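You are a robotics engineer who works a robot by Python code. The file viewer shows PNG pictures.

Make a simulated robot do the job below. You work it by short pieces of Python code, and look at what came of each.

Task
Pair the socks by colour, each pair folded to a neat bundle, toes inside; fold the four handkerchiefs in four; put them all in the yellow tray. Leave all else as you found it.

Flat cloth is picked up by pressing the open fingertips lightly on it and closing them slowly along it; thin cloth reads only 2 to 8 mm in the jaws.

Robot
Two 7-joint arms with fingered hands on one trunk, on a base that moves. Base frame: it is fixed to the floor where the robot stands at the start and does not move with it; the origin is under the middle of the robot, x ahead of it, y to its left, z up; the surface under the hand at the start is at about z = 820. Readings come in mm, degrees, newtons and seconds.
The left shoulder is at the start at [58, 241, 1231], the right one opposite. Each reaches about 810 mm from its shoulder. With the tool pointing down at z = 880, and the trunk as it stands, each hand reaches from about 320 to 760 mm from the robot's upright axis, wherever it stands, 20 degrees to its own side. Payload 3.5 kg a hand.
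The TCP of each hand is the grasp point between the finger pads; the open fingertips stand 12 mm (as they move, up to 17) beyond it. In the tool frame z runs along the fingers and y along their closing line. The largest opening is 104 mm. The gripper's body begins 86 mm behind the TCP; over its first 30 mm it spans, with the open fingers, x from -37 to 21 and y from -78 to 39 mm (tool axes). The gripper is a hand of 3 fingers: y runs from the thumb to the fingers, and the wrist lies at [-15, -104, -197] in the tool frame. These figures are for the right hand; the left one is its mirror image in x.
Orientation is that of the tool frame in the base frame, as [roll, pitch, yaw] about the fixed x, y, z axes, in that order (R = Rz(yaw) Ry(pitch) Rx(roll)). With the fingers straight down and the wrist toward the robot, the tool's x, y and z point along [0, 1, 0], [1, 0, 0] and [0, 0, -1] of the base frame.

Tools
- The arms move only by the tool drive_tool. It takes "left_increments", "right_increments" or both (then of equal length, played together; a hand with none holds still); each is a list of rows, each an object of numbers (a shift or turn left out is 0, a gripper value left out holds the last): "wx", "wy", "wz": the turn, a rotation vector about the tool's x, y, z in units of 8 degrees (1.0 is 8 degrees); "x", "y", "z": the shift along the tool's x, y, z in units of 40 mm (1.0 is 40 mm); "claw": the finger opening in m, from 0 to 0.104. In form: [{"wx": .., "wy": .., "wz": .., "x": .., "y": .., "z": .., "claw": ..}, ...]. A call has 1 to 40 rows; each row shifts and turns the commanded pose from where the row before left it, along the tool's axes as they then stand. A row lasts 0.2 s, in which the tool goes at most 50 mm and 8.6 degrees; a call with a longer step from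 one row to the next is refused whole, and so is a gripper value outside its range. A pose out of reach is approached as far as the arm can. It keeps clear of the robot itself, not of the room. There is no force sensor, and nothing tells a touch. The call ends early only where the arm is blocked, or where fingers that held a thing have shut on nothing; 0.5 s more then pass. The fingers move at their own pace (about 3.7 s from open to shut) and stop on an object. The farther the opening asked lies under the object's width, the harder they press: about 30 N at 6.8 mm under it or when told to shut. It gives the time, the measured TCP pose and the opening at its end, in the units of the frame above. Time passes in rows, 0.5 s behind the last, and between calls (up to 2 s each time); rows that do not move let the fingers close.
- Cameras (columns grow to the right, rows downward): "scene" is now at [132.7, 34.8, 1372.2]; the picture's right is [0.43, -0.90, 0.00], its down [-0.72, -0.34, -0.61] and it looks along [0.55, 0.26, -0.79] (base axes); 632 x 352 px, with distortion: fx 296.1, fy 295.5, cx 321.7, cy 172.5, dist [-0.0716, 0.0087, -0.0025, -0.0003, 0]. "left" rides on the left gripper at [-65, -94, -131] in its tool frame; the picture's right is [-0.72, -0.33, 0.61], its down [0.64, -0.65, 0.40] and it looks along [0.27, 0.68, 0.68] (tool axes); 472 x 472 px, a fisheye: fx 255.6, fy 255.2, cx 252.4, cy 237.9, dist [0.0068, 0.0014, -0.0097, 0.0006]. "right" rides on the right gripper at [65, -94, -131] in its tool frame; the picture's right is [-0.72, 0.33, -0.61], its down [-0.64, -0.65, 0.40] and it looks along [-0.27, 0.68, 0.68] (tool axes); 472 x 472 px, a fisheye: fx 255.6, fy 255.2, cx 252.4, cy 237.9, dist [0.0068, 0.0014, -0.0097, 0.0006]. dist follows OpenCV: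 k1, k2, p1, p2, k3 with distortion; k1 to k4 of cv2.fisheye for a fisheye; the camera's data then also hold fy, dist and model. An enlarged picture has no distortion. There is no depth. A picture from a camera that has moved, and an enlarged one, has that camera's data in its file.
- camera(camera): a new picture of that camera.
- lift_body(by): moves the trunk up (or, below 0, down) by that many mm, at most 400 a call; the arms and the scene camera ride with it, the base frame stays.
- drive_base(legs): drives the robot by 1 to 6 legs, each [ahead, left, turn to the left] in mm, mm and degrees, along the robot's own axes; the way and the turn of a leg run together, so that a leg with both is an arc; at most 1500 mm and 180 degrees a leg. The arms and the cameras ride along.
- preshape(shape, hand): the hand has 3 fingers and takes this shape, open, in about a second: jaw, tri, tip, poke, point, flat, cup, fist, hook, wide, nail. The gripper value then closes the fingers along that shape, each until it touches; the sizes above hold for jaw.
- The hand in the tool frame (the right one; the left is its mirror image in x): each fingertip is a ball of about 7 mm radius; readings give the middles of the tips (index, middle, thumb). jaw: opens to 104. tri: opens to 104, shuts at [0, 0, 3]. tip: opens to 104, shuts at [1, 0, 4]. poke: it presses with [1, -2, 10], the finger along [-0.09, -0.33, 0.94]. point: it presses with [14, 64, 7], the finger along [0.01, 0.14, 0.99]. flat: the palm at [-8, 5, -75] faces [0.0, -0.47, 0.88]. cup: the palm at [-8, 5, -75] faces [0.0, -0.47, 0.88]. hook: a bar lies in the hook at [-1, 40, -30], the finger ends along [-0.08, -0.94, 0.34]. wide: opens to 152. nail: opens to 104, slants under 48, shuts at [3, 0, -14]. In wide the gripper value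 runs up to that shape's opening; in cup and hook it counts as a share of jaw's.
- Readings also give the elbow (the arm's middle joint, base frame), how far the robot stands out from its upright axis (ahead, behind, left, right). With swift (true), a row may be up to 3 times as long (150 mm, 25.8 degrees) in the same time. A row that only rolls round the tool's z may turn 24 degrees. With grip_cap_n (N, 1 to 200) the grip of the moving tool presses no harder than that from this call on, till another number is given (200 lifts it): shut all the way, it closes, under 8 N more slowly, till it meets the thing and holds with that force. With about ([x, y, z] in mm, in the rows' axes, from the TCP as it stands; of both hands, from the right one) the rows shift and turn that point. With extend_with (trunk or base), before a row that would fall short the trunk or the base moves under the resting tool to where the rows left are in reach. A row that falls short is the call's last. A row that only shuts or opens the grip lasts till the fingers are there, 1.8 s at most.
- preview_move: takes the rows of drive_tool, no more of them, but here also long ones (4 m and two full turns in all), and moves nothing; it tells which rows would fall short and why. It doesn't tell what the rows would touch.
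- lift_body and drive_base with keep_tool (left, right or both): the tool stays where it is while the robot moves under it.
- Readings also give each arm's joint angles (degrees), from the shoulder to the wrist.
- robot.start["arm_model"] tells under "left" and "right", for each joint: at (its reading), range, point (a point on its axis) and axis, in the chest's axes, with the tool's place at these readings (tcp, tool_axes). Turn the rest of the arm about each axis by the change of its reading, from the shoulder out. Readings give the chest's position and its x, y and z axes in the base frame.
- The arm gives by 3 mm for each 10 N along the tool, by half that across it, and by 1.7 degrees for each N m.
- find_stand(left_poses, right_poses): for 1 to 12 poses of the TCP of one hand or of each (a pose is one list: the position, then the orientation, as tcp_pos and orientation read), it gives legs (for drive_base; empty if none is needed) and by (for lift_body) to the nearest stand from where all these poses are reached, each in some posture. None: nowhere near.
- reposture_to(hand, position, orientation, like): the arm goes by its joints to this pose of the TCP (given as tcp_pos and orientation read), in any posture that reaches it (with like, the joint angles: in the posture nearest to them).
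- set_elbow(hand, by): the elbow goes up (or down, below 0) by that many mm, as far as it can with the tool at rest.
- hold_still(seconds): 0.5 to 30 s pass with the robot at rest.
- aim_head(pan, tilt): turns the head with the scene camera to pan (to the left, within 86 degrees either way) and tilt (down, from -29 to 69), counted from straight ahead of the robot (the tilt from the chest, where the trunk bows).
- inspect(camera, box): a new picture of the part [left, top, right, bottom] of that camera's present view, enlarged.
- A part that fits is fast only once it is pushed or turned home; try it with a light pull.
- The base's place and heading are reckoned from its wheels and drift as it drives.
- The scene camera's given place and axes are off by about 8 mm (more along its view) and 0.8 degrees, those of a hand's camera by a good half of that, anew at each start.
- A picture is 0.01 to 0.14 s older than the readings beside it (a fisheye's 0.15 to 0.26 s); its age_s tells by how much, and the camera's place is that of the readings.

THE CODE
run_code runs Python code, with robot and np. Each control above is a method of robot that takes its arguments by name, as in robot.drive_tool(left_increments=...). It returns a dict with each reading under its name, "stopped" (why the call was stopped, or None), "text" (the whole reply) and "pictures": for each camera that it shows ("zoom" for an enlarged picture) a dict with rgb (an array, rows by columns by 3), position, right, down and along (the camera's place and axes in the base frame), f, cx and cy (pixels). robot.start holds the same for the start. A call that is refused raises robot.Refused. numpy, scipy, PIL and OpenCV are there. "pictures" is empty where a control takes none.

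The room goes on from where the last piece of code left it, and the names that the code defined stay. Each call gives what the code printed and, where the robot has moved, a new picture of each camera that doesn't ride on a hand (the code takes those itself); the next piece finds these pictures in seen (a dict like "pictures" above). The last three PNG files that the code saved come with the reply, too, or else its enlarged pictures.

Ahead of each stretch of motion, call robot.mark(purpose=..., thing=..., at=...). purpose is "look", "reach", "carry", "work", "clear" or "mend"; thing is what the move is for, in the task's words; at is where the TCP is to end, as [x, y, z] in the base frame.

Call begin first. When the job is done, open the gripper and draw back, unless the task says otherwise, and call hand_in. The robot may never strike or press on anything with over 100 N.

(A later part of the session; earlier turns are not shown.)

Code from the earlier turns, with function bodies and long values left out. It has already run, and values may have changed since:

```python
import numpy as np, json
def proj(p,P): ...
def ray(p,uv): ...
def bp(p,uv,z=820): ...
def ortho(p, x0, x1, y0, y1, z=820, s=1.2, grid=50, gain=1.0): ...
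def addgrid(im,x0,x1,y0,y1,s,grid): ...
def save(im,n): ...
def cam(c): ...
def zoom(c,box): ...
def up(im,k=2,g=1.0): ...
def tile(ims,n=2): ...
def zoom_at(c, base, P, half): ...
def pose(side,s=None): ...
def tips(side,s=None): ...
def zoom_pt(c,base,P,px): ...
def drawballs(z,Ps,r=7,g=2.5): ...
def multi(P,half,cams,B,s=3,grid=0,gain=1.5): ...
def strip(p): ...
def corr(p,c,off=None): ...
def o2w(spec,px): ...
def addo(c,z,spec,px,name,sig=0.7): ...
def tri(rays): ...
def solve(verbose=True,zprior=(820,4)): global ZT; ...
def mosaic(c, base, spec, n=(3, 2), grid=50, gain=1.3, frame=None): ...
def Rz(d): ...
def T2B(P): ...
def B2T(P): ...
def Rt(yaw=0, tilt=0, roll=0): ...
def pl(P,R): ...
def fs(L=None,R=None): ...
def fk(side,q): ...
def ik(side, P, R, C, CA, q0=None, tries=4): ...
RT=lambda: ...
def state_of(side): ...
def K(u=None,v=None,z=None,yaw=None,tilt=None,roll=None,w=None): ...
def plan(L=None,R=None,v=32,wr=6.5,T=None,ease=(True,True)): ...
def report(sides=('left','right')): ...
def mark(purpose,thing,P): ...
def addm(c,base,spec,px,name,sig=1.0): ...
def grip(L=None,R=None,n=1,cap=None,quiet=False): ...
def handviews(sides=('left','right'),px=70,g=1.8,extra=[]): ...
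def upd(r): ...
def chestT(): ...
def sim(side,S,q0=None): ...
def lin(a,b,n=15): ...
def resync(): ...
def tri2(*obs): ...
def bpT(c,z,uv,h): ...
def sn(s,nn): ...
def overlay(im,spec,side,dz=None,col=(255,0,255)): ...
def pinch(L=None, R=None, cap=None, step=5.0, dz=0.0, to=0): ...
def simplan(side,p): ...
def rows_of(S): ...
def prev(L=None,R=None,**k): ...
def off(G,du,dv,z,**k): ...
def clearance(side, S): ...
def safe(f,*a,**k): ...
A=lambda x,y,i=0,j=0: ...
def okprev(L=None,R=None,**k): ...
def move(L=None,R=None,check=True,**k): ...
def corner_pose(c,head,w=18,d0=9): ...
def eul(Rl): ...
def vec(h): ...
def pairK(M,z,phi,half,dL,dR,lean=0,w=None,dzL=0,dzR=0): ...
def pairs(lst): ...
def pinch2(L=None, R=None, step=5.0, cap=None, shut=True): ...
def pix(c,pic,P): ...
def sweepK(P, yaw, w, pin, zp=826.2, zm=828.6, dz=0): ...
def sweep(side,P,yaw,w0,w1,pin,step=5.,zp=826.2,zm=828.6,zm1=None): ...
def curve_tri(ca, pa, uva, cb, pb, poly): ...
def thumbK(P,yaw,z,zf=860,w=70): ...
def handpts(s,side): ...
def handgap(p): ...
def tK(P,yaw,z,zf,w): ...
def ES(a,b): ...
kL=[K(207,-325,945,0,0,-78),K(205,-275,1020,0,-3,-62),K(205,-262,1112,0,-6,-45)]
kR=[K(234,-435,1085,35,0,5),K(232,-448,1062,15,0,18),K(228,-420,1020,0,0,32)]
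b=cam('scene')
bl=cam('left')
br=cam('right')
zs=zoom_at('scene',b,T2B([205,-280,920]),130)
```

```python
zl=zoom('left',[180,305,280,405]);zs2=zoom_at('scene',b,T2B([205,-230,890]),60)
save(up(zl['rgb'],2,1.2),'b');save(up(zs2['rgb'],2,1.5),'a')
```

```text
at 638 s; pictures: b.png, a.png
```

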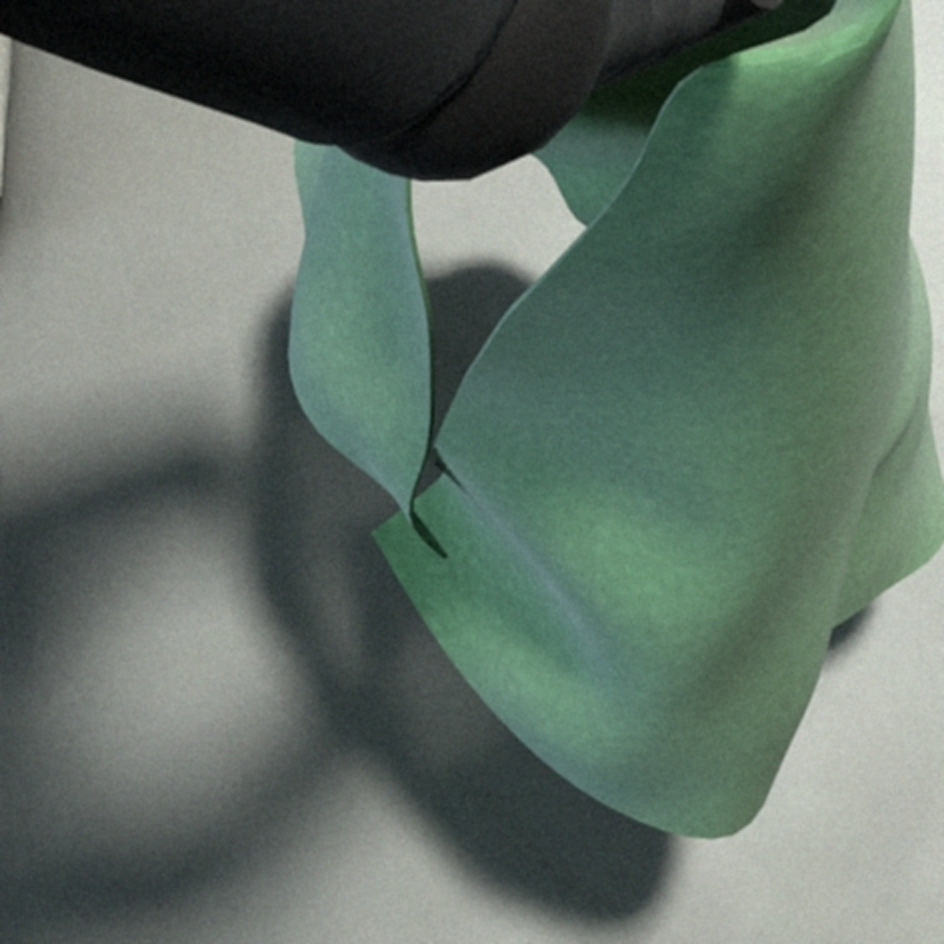

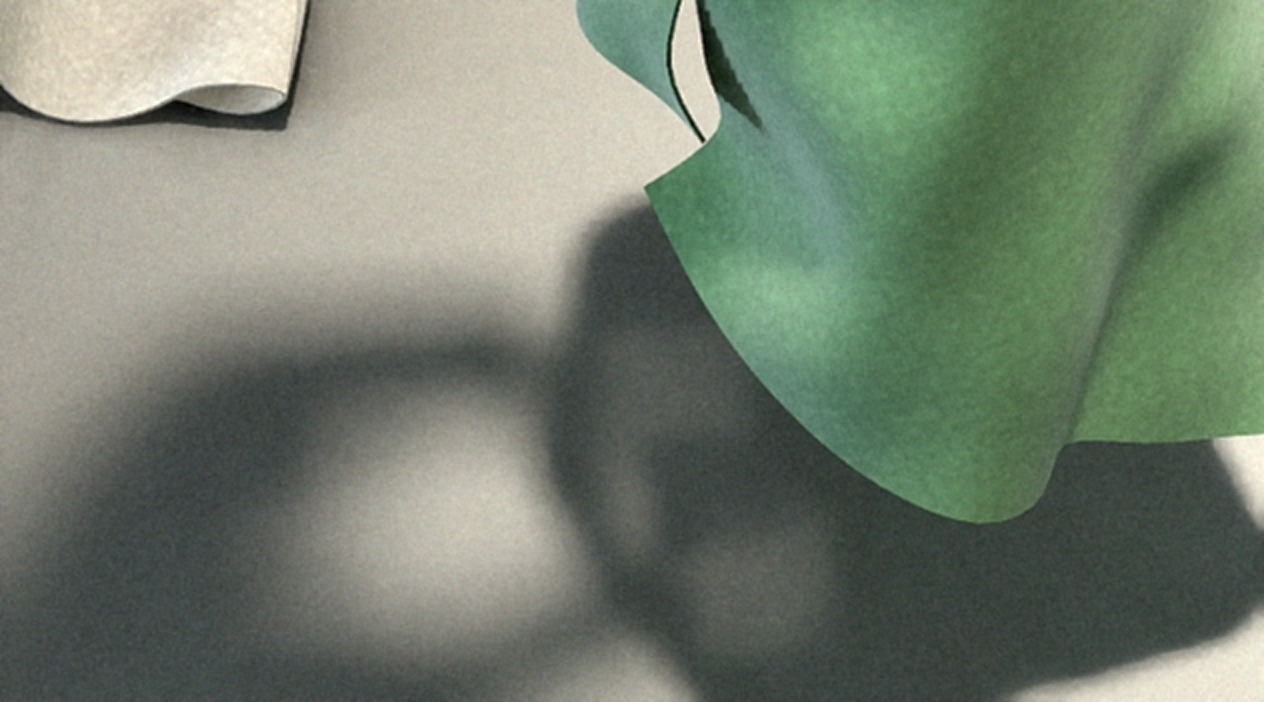

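```python
print('C1',tri2(('left',zl,(372/2,533/2)),('scene',zs2,(644/2,188/2))))
print('C3',tri2(('left',zl,(410/2,518/2)),('scene',zs2,(706/2,145/2))))
poly=np.array([(644,188),(690,275),(740,355),(800,425),(880,482),(960,519),(1010,520),(1045,495)])/2
for p in[(410,595),(450,660),(500,720),(580,792),(700,836)]: print('C1 lower edge',curve_tri('left',zl,np.array(p)/2,'scene',zs2,poly))
poly=np.array([(644,188),(705,143),(720,110),(705,60),(698,0)])/2
for p in[(405,508),(443,475),(437,440),(470,372)]: print('C1 upper edge',curve_tri('left',zl,np.array(p)/2,'scene',zs2,poly))
poly=np.array([(706,145),(680,105),(668,60),(675,20),(682,0)])/2
for p in[(422,480),(432,430),(432,370),(425,290)]: print('C3 upper edge',curve_tri('left',zl,np.array(p)/2,'scene',zs2,poly))
poly=np.array([(700,142),(660,100),(610,62),(582,30),(577,5)])/2
for p in[(385,485),(340,450),(300,405),(288,350)]: print('C3 lower edge',curve_tri('left',zl,np.array(p)/2,'scene',zs2,poly))
```

```text
C1 (array([ 200.2, -223.9,  931.4]), np.float64(0.1))
C3 (array([ 197.8, -231.6,  943.6]), np.float64(1.8))
C1 lower edge (array([ 190.3, -228. ,  928.5]), np.float64(0.1))
C1 lower edge (array([ 179.6, -232. ,  928.7]), np.float64(0.1))
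C1 lower edge (array([ 170.2, -237.8,  924. ]), np.float64(0.0))
C1 lower edge (array([ 157.6, -247.5,  921.6]), np.float64(0.0))
C1 lower edge (array([ 147. , -264.5,  916.4]), np.float64(0.1))
C1 upper edge (array([ 201.1, -229.7,  936.2]), np.float64(0.0))
C1 upper edge (array([ 201.3, -235.9,  947.5]), np.float64(0.0))
C1 upper edge (array([ 209. , -236.6,  938. ]), np.float64(0.3))
C1 upper edge (array([ 210.3, -238. ,  962.2]), np.float64(4.3))
C3 upper edge (array([ 204. , -233.2,  937.5]), np.float64(0.0))
C3 upper edge (array([ 201.4, -232.4,  972.9]), np.float64(1.5))
C3 upper edge (array([ 213.4, -234.1,  959.2]), np.float64(2.8))
C3 upper edge (array([ 232.8, -236.3,  937. ]), np.float64(4.3))
C3 lower edge (array([ 201.7, -226.7,  950.9]), np.float64(0.0))
C3 lower edge (array([ 208.9, -221.1,  949.9]), np.float64(0.0))
C3 lower edge (array([ 217.7, -216.4,  948.4]), np.float64(0.0))
C3 lower edge (array([ 232. , -216.3,  931.4]), np.float64(0.0))
at 638 s; pictures: none, as the robot has not moved
```

```python
for tgt in [K(250,-280,1112,60,-10,-10),K(250,-280,1112,80,-10,0),K(250,-270,1100,80,-20,-20),K(230,-250,1100,90,-15,-20),K(250,-300,1112,-125,0,0)]:
    print(tgt);prev(L=[tgt],v=20,wr=7)
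```

```text
[250, -280, 1112, 60, -10, -10, None]
11 rows ['every row is in reach']
[250, -280, 1112, 80, -10, 0, None]
14 rows ['every row is in reach']
[250, -270, 1100, 80, -20, -20, None]
13 rows ['every row is in reach']
[230, -250, 1100, 90, -15, -20, None]
15 rows ['every row is in reach']
[250, -300, 1112, -125, 0, 0, None]
22 rows ['every row is in reach']
at 638 s; pictures: scene
```

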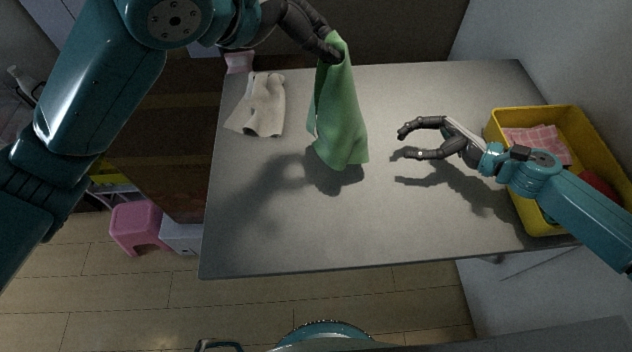

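```python
mark('carry','green handkerchief',[250,-280,1112])
move(L=[K(250,-280,1112,85,-10,-12)],v=20,wr=7)
b=cam('scene');bl=cam('left');br=cam('right')
zs=zoom_at('scene',b,T2B([235,-280,930]),100);zr=zoom_at('right',br,T2B([235,-280,930]),90)
save(tile([up(br['rgb'],2,1.3),up(zr['rgb'],2,1.3)],2),'b')
save(up(zs['rgb'],2,1.4),'a')
```

```text
t 641.1 rows 14
left cmd [ 250. -280. 1112.   85.  -10.  -12.    0.] meas [ 250.  -280.  1111.5   84.4  -10.1  -12.2    4. ] tipz [1109.4 1105.7 1111.8] elbow [  61.  -96. 1279.]
at 641 s; pictures: scene, b.png, a.png
```

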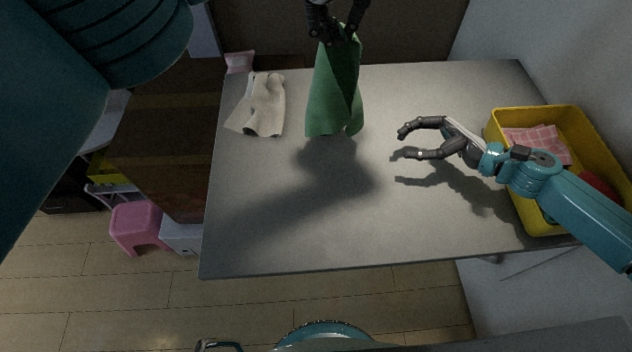

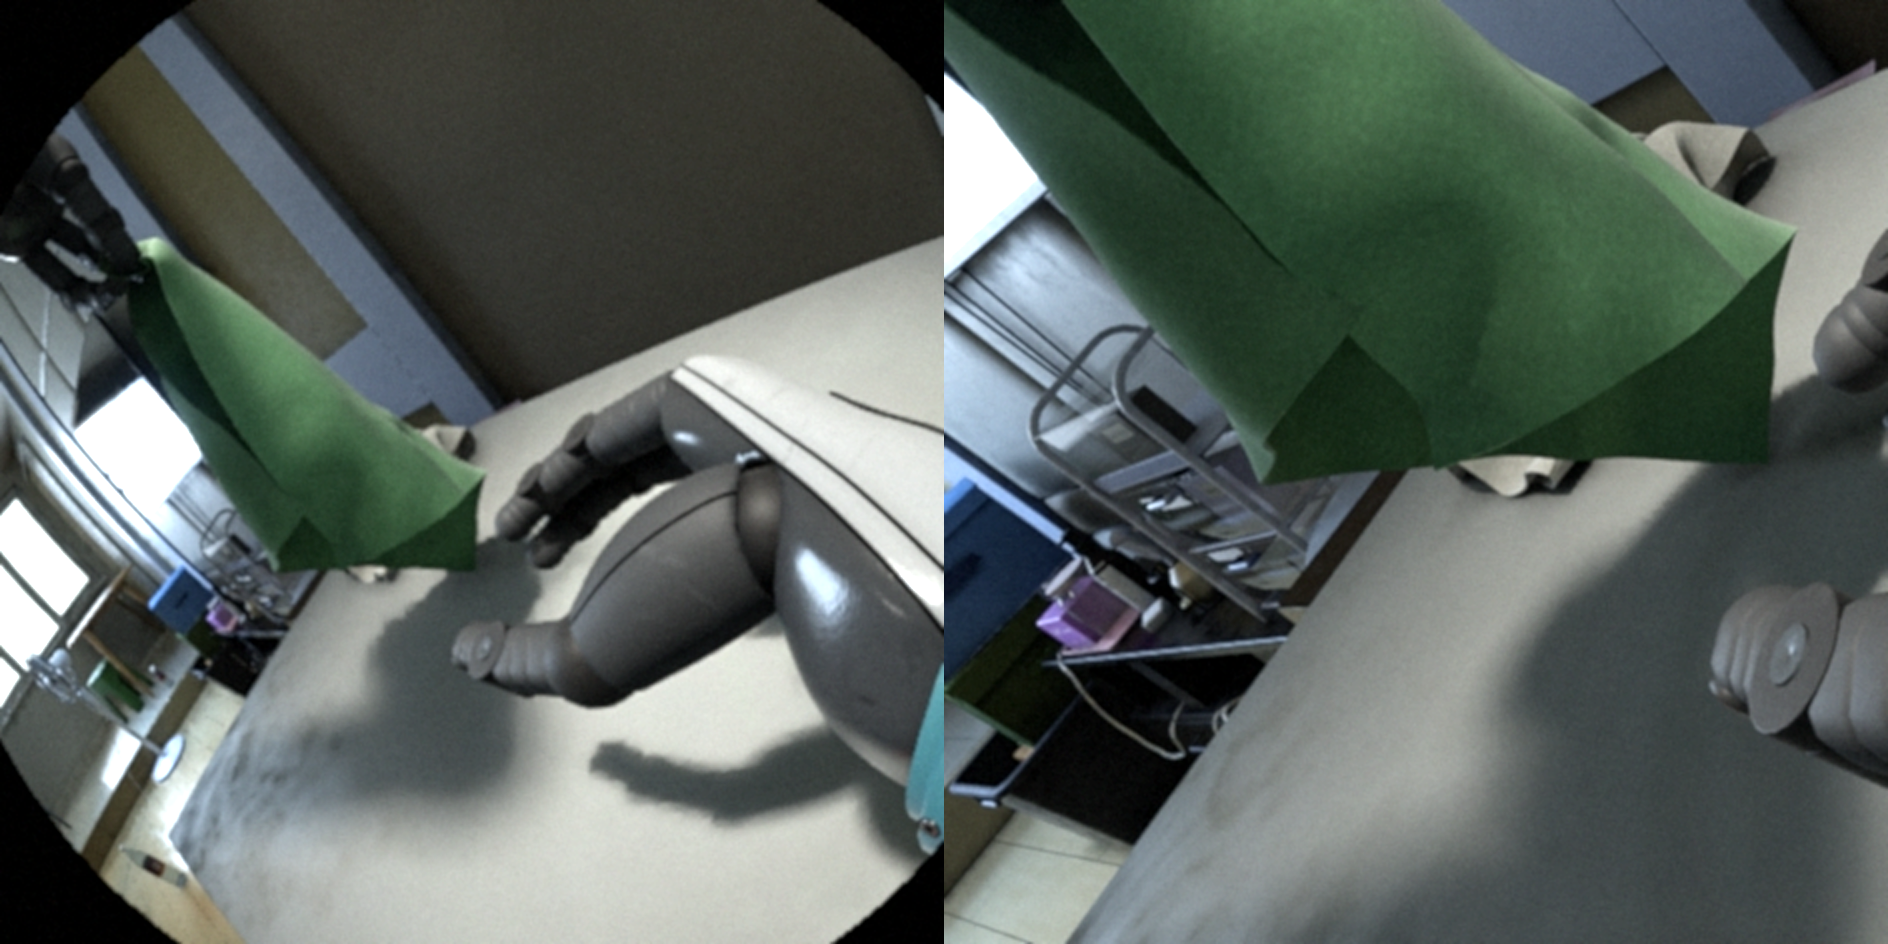

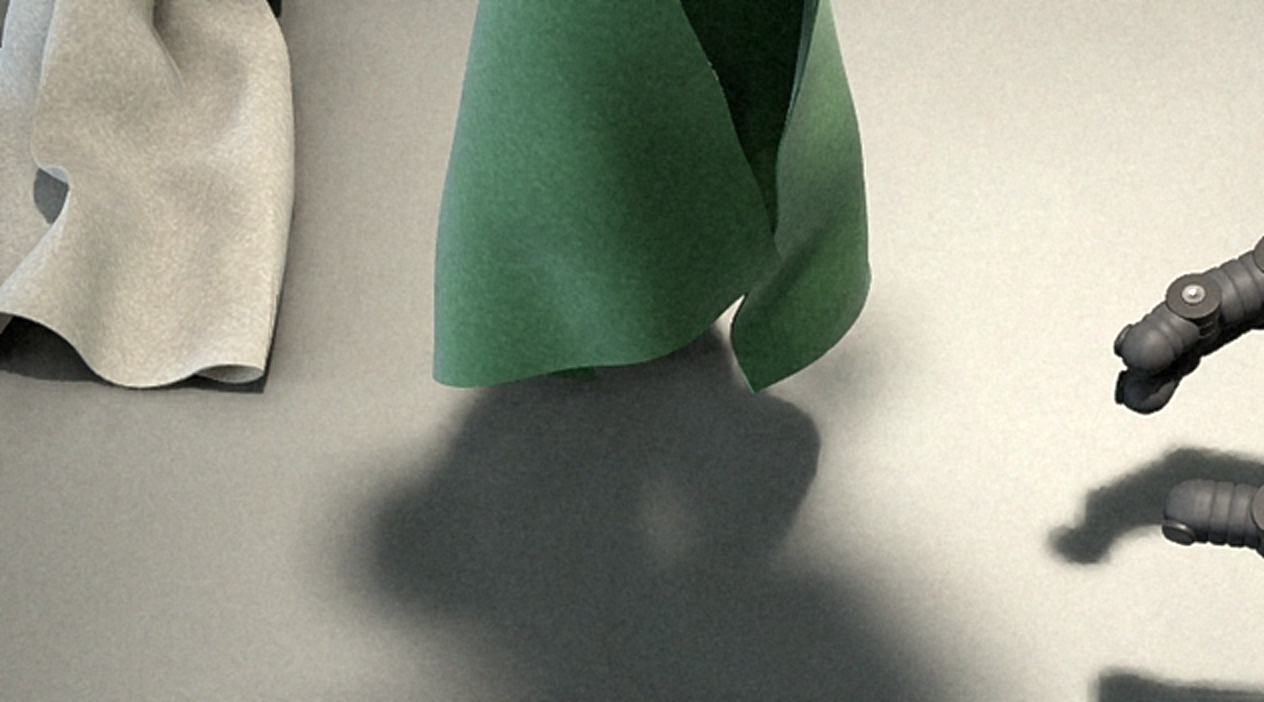

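```python
R2=lambda p:((p[0]-944)/2,p[1]/2)
print('C1',tri2(('right',zr,R2((1435,468))),('scene',zs,(755/2,392/2))))
print('C2',tri2(('right',zr,R2((1768,462))),('scene',zs,(594/2,379/2))))
poly=np.array([(755,392),(790,376),(820,356),(850,328),(866,300),(871,270)])/2
for p in[(1480,453),(1530,432),(1600,393),(1680,345),(1742,283)]: print('C1 lower edge',curve_tri('right',zr,R2(p),'scene',zs,poly))
poly=np.array([(755,392),(740,365),(731,335),(735,312),(747,294),(778,255),(778,200),(785,130)])/2
for p in[(1432,440),(1422,412),(1398,380),(1350,335),(1290,272),(1200,175)]: print('C1 upper edge',curve_tri('right',zr,R2(p),'scene',zs,poly))
poly=np.array([(747,294),(710,325),(670,352),(620,364),(540,372),(470,386),(436,380)])/2
for p in[(1345,340),(1310,380),(1280,420),(1265,445)]: print('C3 lower edge',curve_tri('right',zr,R2(p),'scene',zs,poly))
```

```text
C1 (array([ 214.8, -294.2,  919.2]), np.float64(0.1))
C2 (array([ 301.5, -260.7,  821.1]), np.float64(0.1))
C1 lower edge (array([ 220.4, -300.2,  915.4]), np.float64(0.1))
C1 lower edge (array([ 226.9, -308.3,  912.2]), np.float64(0.0))
C1 lower edge (array([ 237.8, -319.5,  908.9]), np.float64(0.0))
C1 lower edge (array([ 253.3, -329.6,  903.7]), np.float64(0.1))
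C1 lower edge (array([ 271.2, -335.9,  900.7]), np.float64(1.6))
C1 upper edge (array([ 220. , -291.6,  922.1]), np.float64(0.1))
C1 upper edge (array([ 224.1, -289.6,  926.8]), np.float64(0.0))
C1 upper edge (array([ 226. , -289.1,  934.7]), np.float64(0.1))
C1 upper edge (array([ 224.4, -293. ,  949.2]), np.float64(0.1))
C1 upper edge (array([ 223.1, -297.8,  966.5]), np.float64(0.0))
C1 upper edge (array([ 225.7, -297.2,  989.7]), np.float64(0.0))
C3 lower edge (array([ 223.3, -291.5,  948.6]), np.float64(0.5))
C3 lower edge (array([ 216.6, -283.2,  947.1]), np.float64(0.0))
C3 lower edge (array([ 211.1, -272.9,  944.1]), np.float64(0.1))
C3 lower edge (array([ 210.8, -259.2,  939.7]), np.float64(0.0))
at 641 s; pictures: none, as the robot has not moved
```

```python
def ori(zv,yv):
    z=np.array(zv,float);z/=np.linalg.norm(z);y=np.array(yv,float);y-=z*(y@z);y/=np.linalg.norm(y);return np.array(eul(np.c_[np.cross(y,z),y,z])).round(1)
for h,p,yt in [(0,-3,25),(-10,-5,25),(8,-3,25),(0,-10,15)]:
    zv=[np.cos(np.radians(h))*np.cos(np.radians(p)),np.sin(np.radians(h))*np.cos(np.radians(p)),np.sin(np.radians(p))]
    o=ori(zv,[0,-np.cos(np.radians(yt)),np.sin(np.radians(yt))]);Rm=Rt(*o)
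    P=np.array([250,-320,958.]);print((h,p,yt),o,'wrist',(P+Rm@[-15,-104,-197]).round())
    kR=[K(190,-385,935,-45,12,80,38),K(*(P-55*Rm[:,2]),*o,38),K(*P,*o,38)]
    kL=[K(262,-292,1130),K(270,-300,1143),K()]
    prev(L=kL,R=kR,v=20,wr=7);print(handgap(plan(L=kL,R=kR)).min())
```

```text
(0, -3, 25) [-88.6  24.9  86.7] wrist [  50. -232.  911.]
19 rows ['left hand would fall short: row 8, 10, 14 (row 8: joint 2, 6 at its end (1 is at the shoulder); short by 5.0 mm and 0.0 degrees; no clear posture reaches the last pose from here; it does with the base 100.0 mm ahead and 0.0 to the left; it does with the tool turned by [-8.0, -13.0, 0.0] degrees about the base axes; with extend_with the robot looks for a place from which the rows are in reach)']
  at left [ 262. -292. 1130.   85.  -10.  -12.]
  at right [ 190. -386.  934.  -44.   12.   80.]
right max err 98.4 elbow v min -667.0 end [-244. -346.  949.] q [  -6.  -21.    2.  101.  162.  -18. -120.]
152.0
(-10, -5, 25) [-97.6  25.9  84.4] wrist [  67. -199.  916.]
21 rows ['left hand would fall short: row 10, 12, 14 (row 10: joint 2 at its end (1 is at the shoulder); short by 4.0 mm and 0.0 degrees; no clear posture reaches the last pose from here; it does with the base 100.0 mm ahead and 0.0 to the left; it does with the tool turned by [-8.0, -13.0, 0.0] degrees about the base axes; with extend_with the robot looks for a place from which the rows are in reach)', "right hand would fall short: row 15 (row 15: the arm would meet the robot's body; short by 9.0 mm and 5.0 degrees; another posture of the arm reaches the last pose; with extend_with the robot looks for a place from which the rows are in reach)"]
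  at left [ 264. -294. 1133.   85.  -10.  -12.]
  at right [ 190. -374.  941.  -56.   15.   81.]
right max err 132.2 elbow v min -667.0 end [-244. -347.  949.] q [  -6.  -21.    3.  101.  162.  -17. -124.]
149.0
(8, -3, 25) [-80.6  24.8  86.7] wrist [  40. -261.  911.]
18 rows ['every row is in reach']
right max err 72.9 elbow v min -667.0 end [-245. -346.  950.] q [  -6.  -21.    1.  101.  162.  -16. -119.]
152.0
(0, -10, 15) [-87.4  14.6  79.7] wrist [  49. -223.  952.]
19 rows ['left hand would fall short: row 8, 10, 14 (row 8: joint 2, 6 at its end (1 is at the shoulder); short by 5.0 mm and 0.0 degrees; no clear posture reaches the last pose from here; it does with the base 100.0 mm ahead and 0.0 to the left; it does with the tool turned by [-8.0, -13.0, 0.0] degrees about the base axes; with extend_with the robot looks for a place from which the rows are in reach)']
  at left [ 262. -292. 1129.   85.  -10.  -12.]
  at right [ 190. -386.  934.  -44.   12.   80.]
right max err 0.5 elbow v min -667.0 end [-208. -334.  952.] q [  1. -21. -24.  92.  71.  57. -24.]
153.0
at 641 s; pictures: scene
```

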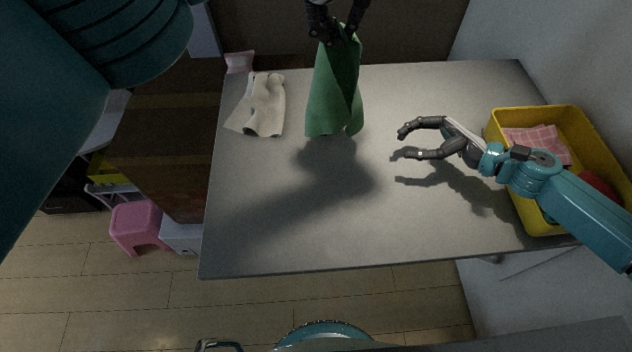

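```python
for tgt in [K(250,-280,1112,105,-10,-12),K(235,-270,1112,110,-10,-12),K(230,-260,1112,120,-10,-12),K(240,-280,1112,115,-20,-12),K(240,-280,1112,115,-20,-25),K(220,-280,1112,115,-25,-20)]:
    print(tgt);prev(L=[tgt],v=20,wr=7)
```

```text
[250, -280, 1112, 105, -10, -12, None]
5 rows ['left hand would fall short: row 4 (row 4: joint 2, 6 at its end (1 is at the shoulder); short by 0.0 mm and 4.0 degrees; no clear posture reaches the last pose from here; it does with the base 100.0 mm ahead and 0.0 to the left; it does with the tool turned by [-12.0, -8.0, -3.0] degrees about the base axes; with extend_with the robot looks for a place from which the rows are in reach)']
  at left [ 250. -280. 1112.  102.  -10.  -12.]
[235, -270, 1112, 110, -10, -12, None]
5 rows ['left hand would fall short: row 4 (row 4: joint 2, 6 at its end (1 is at the shoulder); short by 1.0 mm and 3.0 degrees; no clear posture reaches the last pose from here; it does with the base 100.0 mm ahead and 0.0 to the left; it does with the tool turned by [-12.0, -9.0, -3.0] degrees about the base axes; with extend_with the robot looks for a place from which the rows are in reach)']
  at left [ 237. -271. 1112.  107.  -10.  -12.]
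[230, -260, 1112, 120, -10, -12, None]
7 rows ['left hand would fall short: row 5 (row 5: joint 2, 6, 7 at its end (1 is at the shoulder); short by 1.0 mm and 3.0 degrees; no clear posture reaches the last pose from here; it does with the base 100.0 mm ahead and 0.0 to the left; it does with the tool turned by [-10.0, -11.0, -3.0] degrees about the base axes; with extend_with the robot looks for a place from which the rows are in reach)']
  at left [ 234. -264. 1112.  112.  -10.  -12.]
[240, -280, 1112, 115, -20, -12, None]
6 rows ['left hand would fall short: row 6 (row 6: joint 2, 7 at its end (1 is at the shoulder); short by 2.0 mm and 3.0 degrees; another posture of the arm reaches the last pose; with extend_with the robot looks for a place from which the rows are in reach)']
  at left [ 240. -280. 1112.  115.  -20.  -12.]
[240, -280, 1112, 115, -20, -25, None]
7 rows ['left hand would fall short: row 4, 5, 6 (row 4: joint 6, 7 at its end (1 is at the shoulder); short by 2.0 mm and 4.0 degrees; another posture of the arm reaches the last pose; with extend_with the robot looks for a place from which the rows are in reach)']
  at left [ 244. -280. 1112.  103.  -16.  -20.]
[220, -280, 1112, 115, -25, -20, None]
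7 rows ['left hand would fall short: row 5, 6 (row 5: joint 2, 7 at its end (1 is at the shoulder); short by 4.0 mm and 5.0 degrees; another posture of the arm reaches the last pose; with extend_with the robot looks for a place from which the rows are in reach)']
  at left [ 227. -280. 1112.  108.  -22.  -18.]
at 641 s; pictures: scene
```

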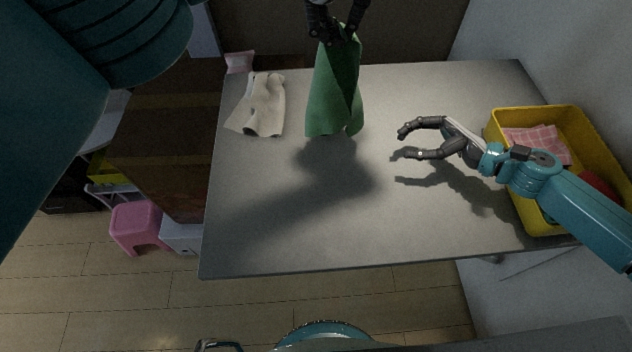

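```python
kL=[K(240,-272,1116,20,-10,-12),K(228,-275,1120,-55,-10,-12),K(222,-285,1120,-125,-8,-12)]
prev(L=kL,v=20,wr=7.8);print(handgap(plan(L=kL,R=[K()]*3)).min())
```

```text
30 rows ['left hand would fall short: row 28, 29 (row 28: joint 2 at its end (1 is at the shoulder); short by 2.0 mm and 6.0 degrees; no clear posture reaches the last pose from here; it does with the base 100.0 mm ahead and 0.0 to the left; it does with the tool turned by [13.0, -26.0, -7.0] degrees about the base axes; with extend_with the robot looks for a place from which the rows are in reach)']
  at left [ 223. -284. 1120. -118.   -8.  -12.]
213.0
at 641 s; pictures: scene
```

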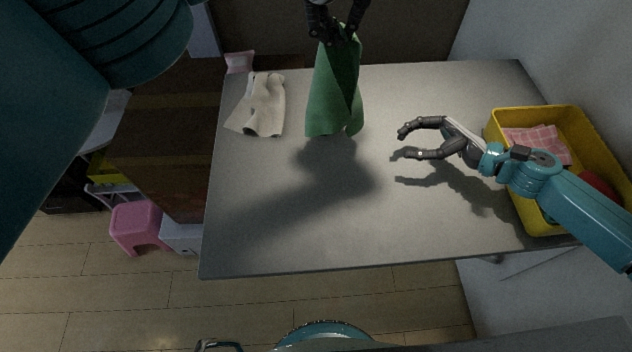

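```python
for end in [K(245,-300,1112,-125,0,0),K(245,-300,1112,-125,0,-8),K(235,-300,1112,-125,0,8),K(225,-300,1112,-122,5,0),K(245,-300,1112,-132,5,5)]:
    kL=[K(242,-275,1114,20,-10,-12),K(238,-285,1114,-55,-6,-6),end]
    print(end);prev(L=kL,v=20,wr=7.8)
```

```text
[245, -300, 1112, -125, 0, 0, None]
31 rows ['every row is in reach']
[245, -300, 1112, -125, 0, -8, None]
31 rows ['left hand would fall short: row 28, 29, 30 (row 28: joint 2 at its end (1 is at the shoulder); short by 2.0 mm and 3.0 degrees; no clear posture reaches the last pose from here; it does with the base 100.0 mm ahead and 0.0 to the left; it does with the tool turned by [13.0, -27.0, -3.0] degrees about the base axes; with extend_with the robot looks for a place from which the rows are in reach)']
  at left [ 243. -297. 1112. -112.   -1.   -8.]
[235, -300, 1112, -125, 0, 8, None]
31 rows ['every row is in reach']
[225, -300, 1112, -122, 5, 0, None]
30 rows ['every row is in reach']
[245, -300, 1112, -132, 5, 5, None]
32 rows ['left hand would fall short: row 32 (row 32: the arm is stretched; short by 3.0 mm and 3.0 degrees; the last pose is in reach with the trunk moved by -100.0 mm; with extend_with the robot looks for a place from which the rows are in reach)']
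  at left [ 245. -300. 1112. -132.    5.    5.]
at 641 s; pictures: scene
```

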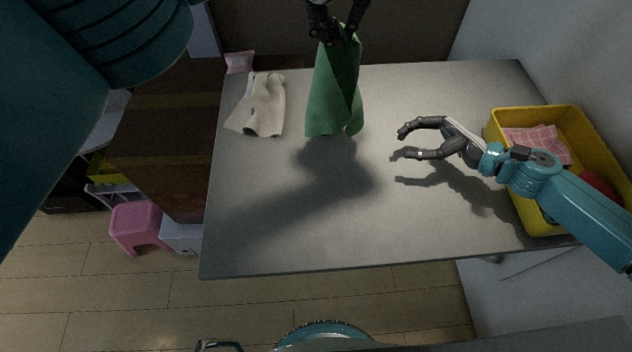

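```python
kL=[K(242,-275,1117,20,-10,-10),K(236,-285,1118,-55,-6,-4),K(228,-295,1116,-125,0,4)]
kR=[K(205,-410,912,0,0,78),K(220,-415,918,5,0,80),K(238,-415,922,10,0,82)]
mark('carry','green handkerchief',[228,-295,1116])
move(L=kL,R=kR,v=20,wr=7.8)
b=cam('scene');bl=cam('left');br=cam('right')
zs=zoom_at('scene',b,T2B([240,-300,930]),100);zr=zoom_at('right',br,T2B([245,-300,930]),80)
save(tile([up(bl['rgb'],2,1.3),up(zr['rgb'],2,1.5)],2),'b')
save(up(zs['rgb'],2,1.4),'a')
```

```text
t 647.9 rows 31
left cmd [ 228. -295. 1116. -125.    0.    4.    0.] meas [ 228.  -295.1 1115.8 -125.4    0.3    4.     4.2] tipz [1112.9 1114.8 1114.4] elbow [  86.  -27. 1256.]
right cmd [ 238. -415.  922.   10.    0.   82.   34.] meas [ 237.5 -414.7  920.1    9.8   -0.1   81.7   31.2] tipz [925.4 908.8 919.5] elbow [ -98. -640. 1021.]
at 649 s; pictures: scene, b.png, a.png
```

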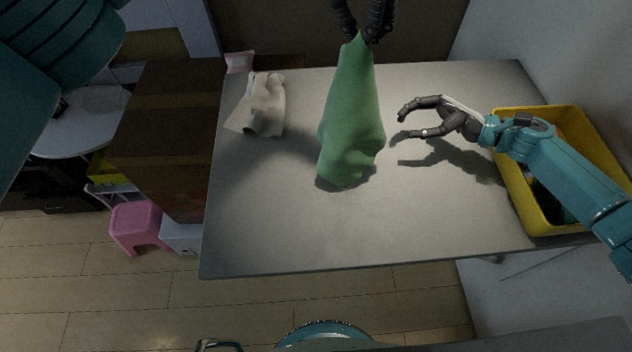

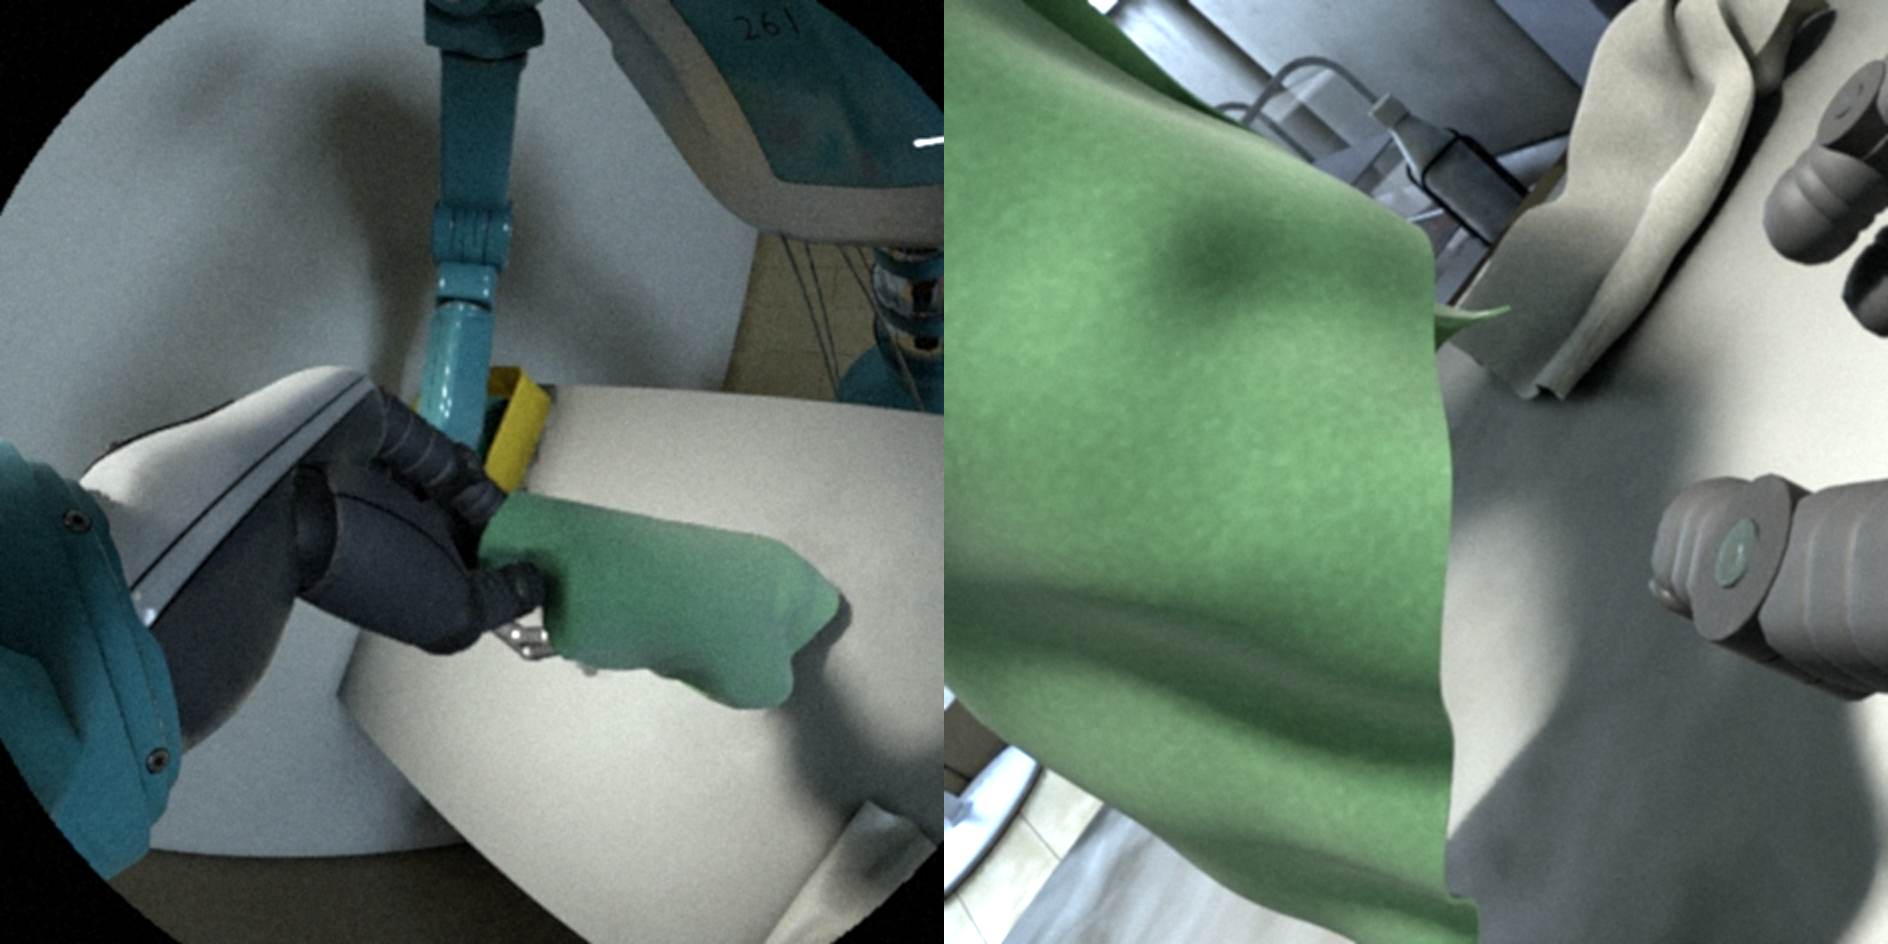

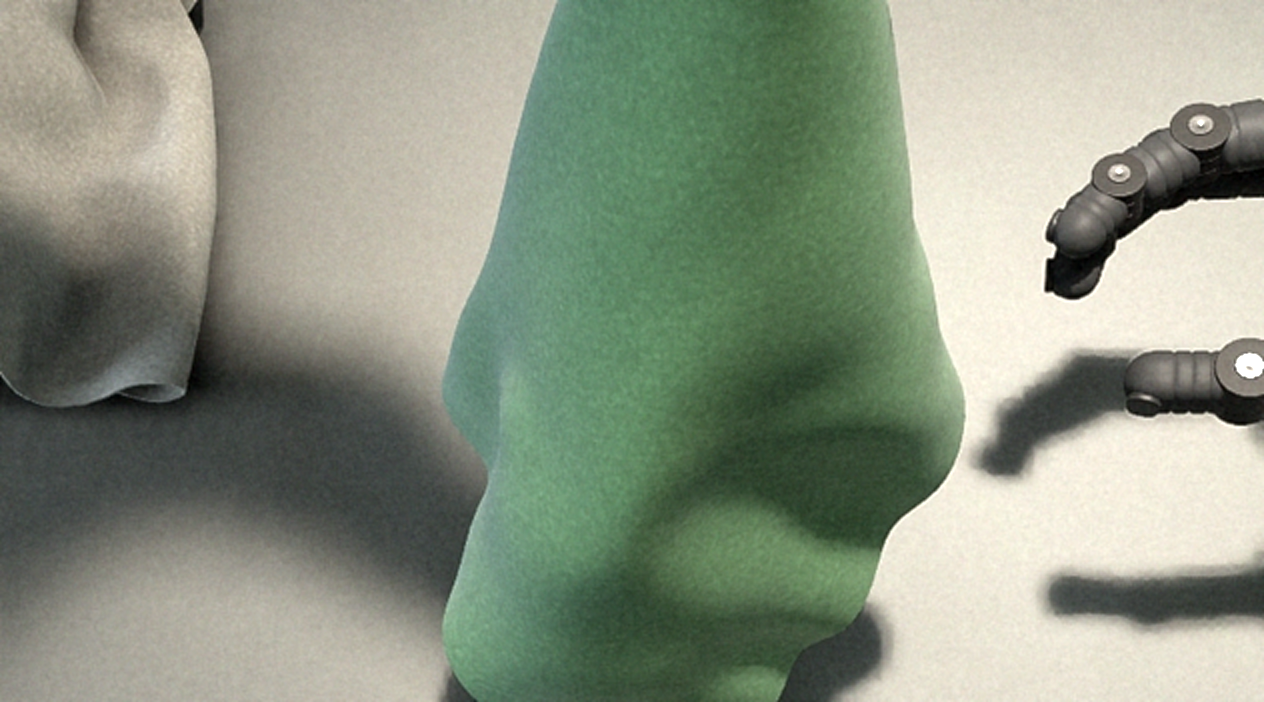

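```python
zr1=zoom_at('right',br,T2B([255,-300,920]),35)
def rayT(c,z,uv):
    q=corr(z,c);d=ray(q,uv)[0];o=B2T(q['position']);return o,B2T(q['position']+d)-o
o,d=rayT('right',zr,R2((1510,308)));print(o.round(),d.round(2))
for vv in(-310,-300,-290,-280): print((o+d*(vv-o[1])/d[1]).round(1))
save(up(zr1['rgb'],2,1.5),'a')
```

```text
[ 168. -542. 1005.] [ 0.34  0.88 -0.33]
[ 258.  -310.   918.1]
[ 261.9 -300.   914.4]
[ 265.7 -290.   910.6]
[ 269.6 -280.   906.9]
at 649 s; pictures: a.png
```

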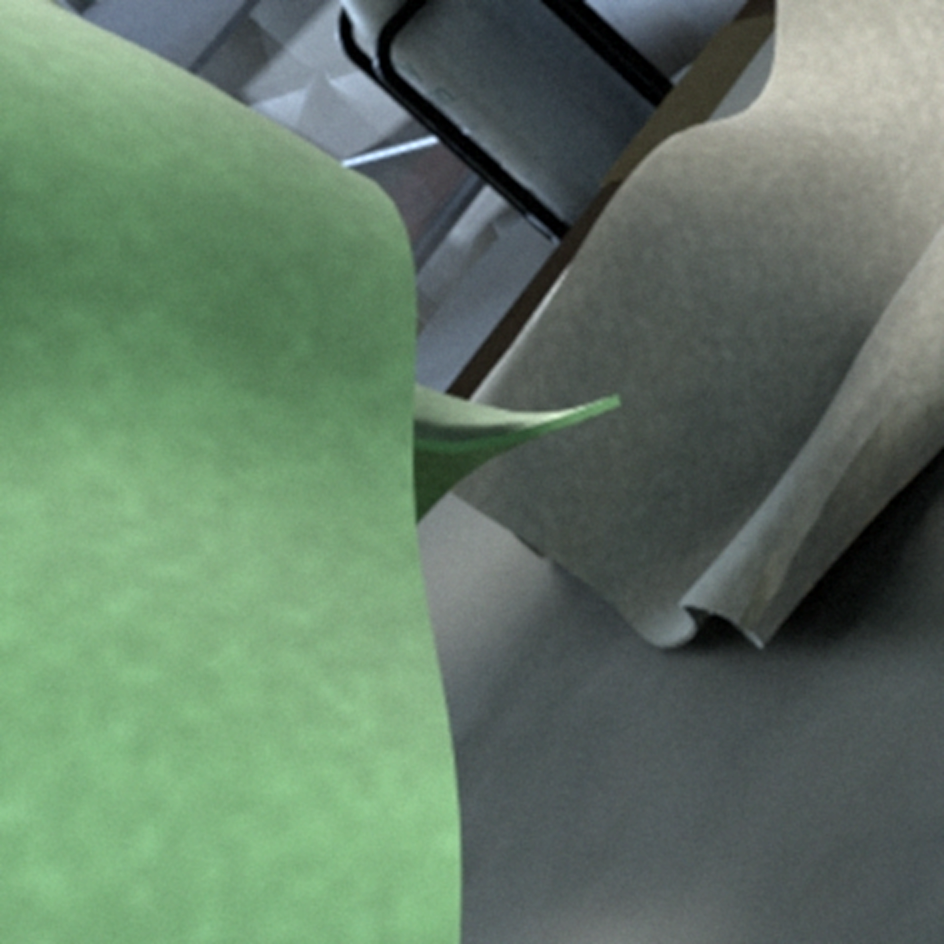

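```python
zrA=zr;zr1A=zr1
o1,da=rayT('right',zr1,(620/2,400/2));_,db=rayT('right',zr1,(420/2,432/2));n=np.cross(da,db);print('normal',(n/np.linalg.norm(n)).round(2))
mark('reach','green handkerchief',[256,-290,918])
move(R=[K(265,-375,915,22,5,84,36)],v=16)
br=cam('right');zr=zoom_at('right',br,T2B([245,-300,925]),70);zr1=zoom_at('right',br,T2B([255,-295,920]),35)
save(tile([up(zr['rgb'],2,1.5),up(zr1['rgb'],2,1.5)],2),'b')
```

```text
normal [0.69 0.01 0.73]
STOPPED stopped in row 5 (right hand): the arm was blocked; the commanded pose is now the measured one
t: 651.0
left_tcp_pos: [588.9, 284.3, 1115.4]
left_orientation: [179.8, -4.1, -19.5]
left_width: 4.2
left_shape: jaw
left_fingertips: [[-6.9, 5.6, 2.5], [11.8, 7.8, 1.9], [0.8, -4.1, 1.4]]
left_joint angles: [99.4, -4.9, -74.6, 43.5, 116.4, -89.5, -74.7]
left_elbow: [379.0, 504.0, 1256.0]
right_tcp_pos: [647.4, 211.3, 934.6]
right_orientation: [144.7, -81.3, 161.3]
right_width: 34.6
right_shape: jaw
right_fingertips: [[5.2, 25.2, 4.2], [-11.2, 26.3, 3.2], [-0.1, -26.2, 3.0]]
right_joint angles: [44.1, 29.3, -34.9, 45.7, 136.5, -72.1, -24.3]
right_elbow: [423.0, -66.0, 1031.9]
right joints allow a turn about the tool's z of: [100.0, -10.0]
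trunk travel left (down, up): [-327.0, 427.0]
robot x, y, heading: [90.3, 226.9, 15.7]
stands out: [620.0, 240.0, 300.0, 450.0]
chest position: [124.5, 238.3, 1233.2]
chest axes: [[0.9572, 0.269, -0.1067], [-0.2705, 0.9627, 0.0001], [0.1027, 0.0287, 0.9943]]
head pan, tilt: [-5.0, 57.9]
stopped in row 5 (right hand): the arm was blocked; the commanded pose is now the measured one
Traceback (most recent call last):
  File "code256", line 4, in <module>
    move(R=[K(265,-375,915,22,5,84,36)],v=16)
    ~~~~^^^^^^^^^^^^^^^^^^^^^^^^^^^^^^^^^^^^^
  File "code102", line 13, in move
    return _move(L,R,**k)
  File "code13", line 64, in move
    raise RuntimeError('stopped')
RuntimeError: stopped
at 651 s; pictures: scene
```

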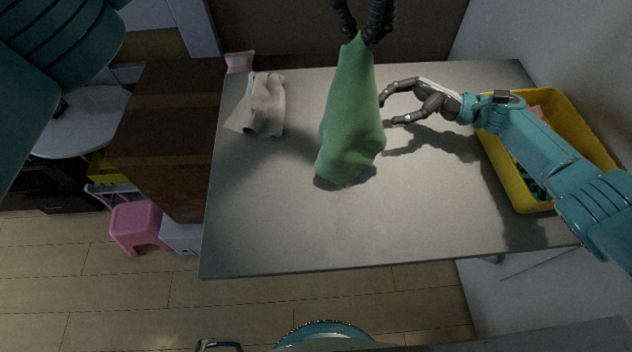

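```python
resync();report()
b=cam('scene');bl=cam('left');br=cam('right')
save(up(zoom('scene',[430,55,632,255])['rgb'],2,1.6),'a')
save(tile([up(zoom('left',[170,120,310,260])['rgb'],2,1.8),up(br['rgb'],2,1.3)],2),'b')
spec=(-20,420,-880,-540,882,2.2)
save(mosaic('scene',b,spec,n=(2,2),frame=T2B,grid=50,gain=1.6),'c')
```

```text
left cmd [ 228.2 -295.  1115.4 -125.3    0.2    4.1    0. ] meas [ 228.2 -295.  1115.4 -125.3    0.2    4.1    4.2] tipz [1112.4 1114.4 1114. ] elbow [  86.  -26. 1256.]
right cmd [ 264.6 -381.2  934.6   20.5    5.    82.9   34. ] meas [ 264.6 -381.2  934.6   20.5    5.    82.9   34.6] tipz [941.4 925.4 931.8] elbow [ -27. -587. 1032.]
at 652 s; pictures: a.png, b.png, c.png
```

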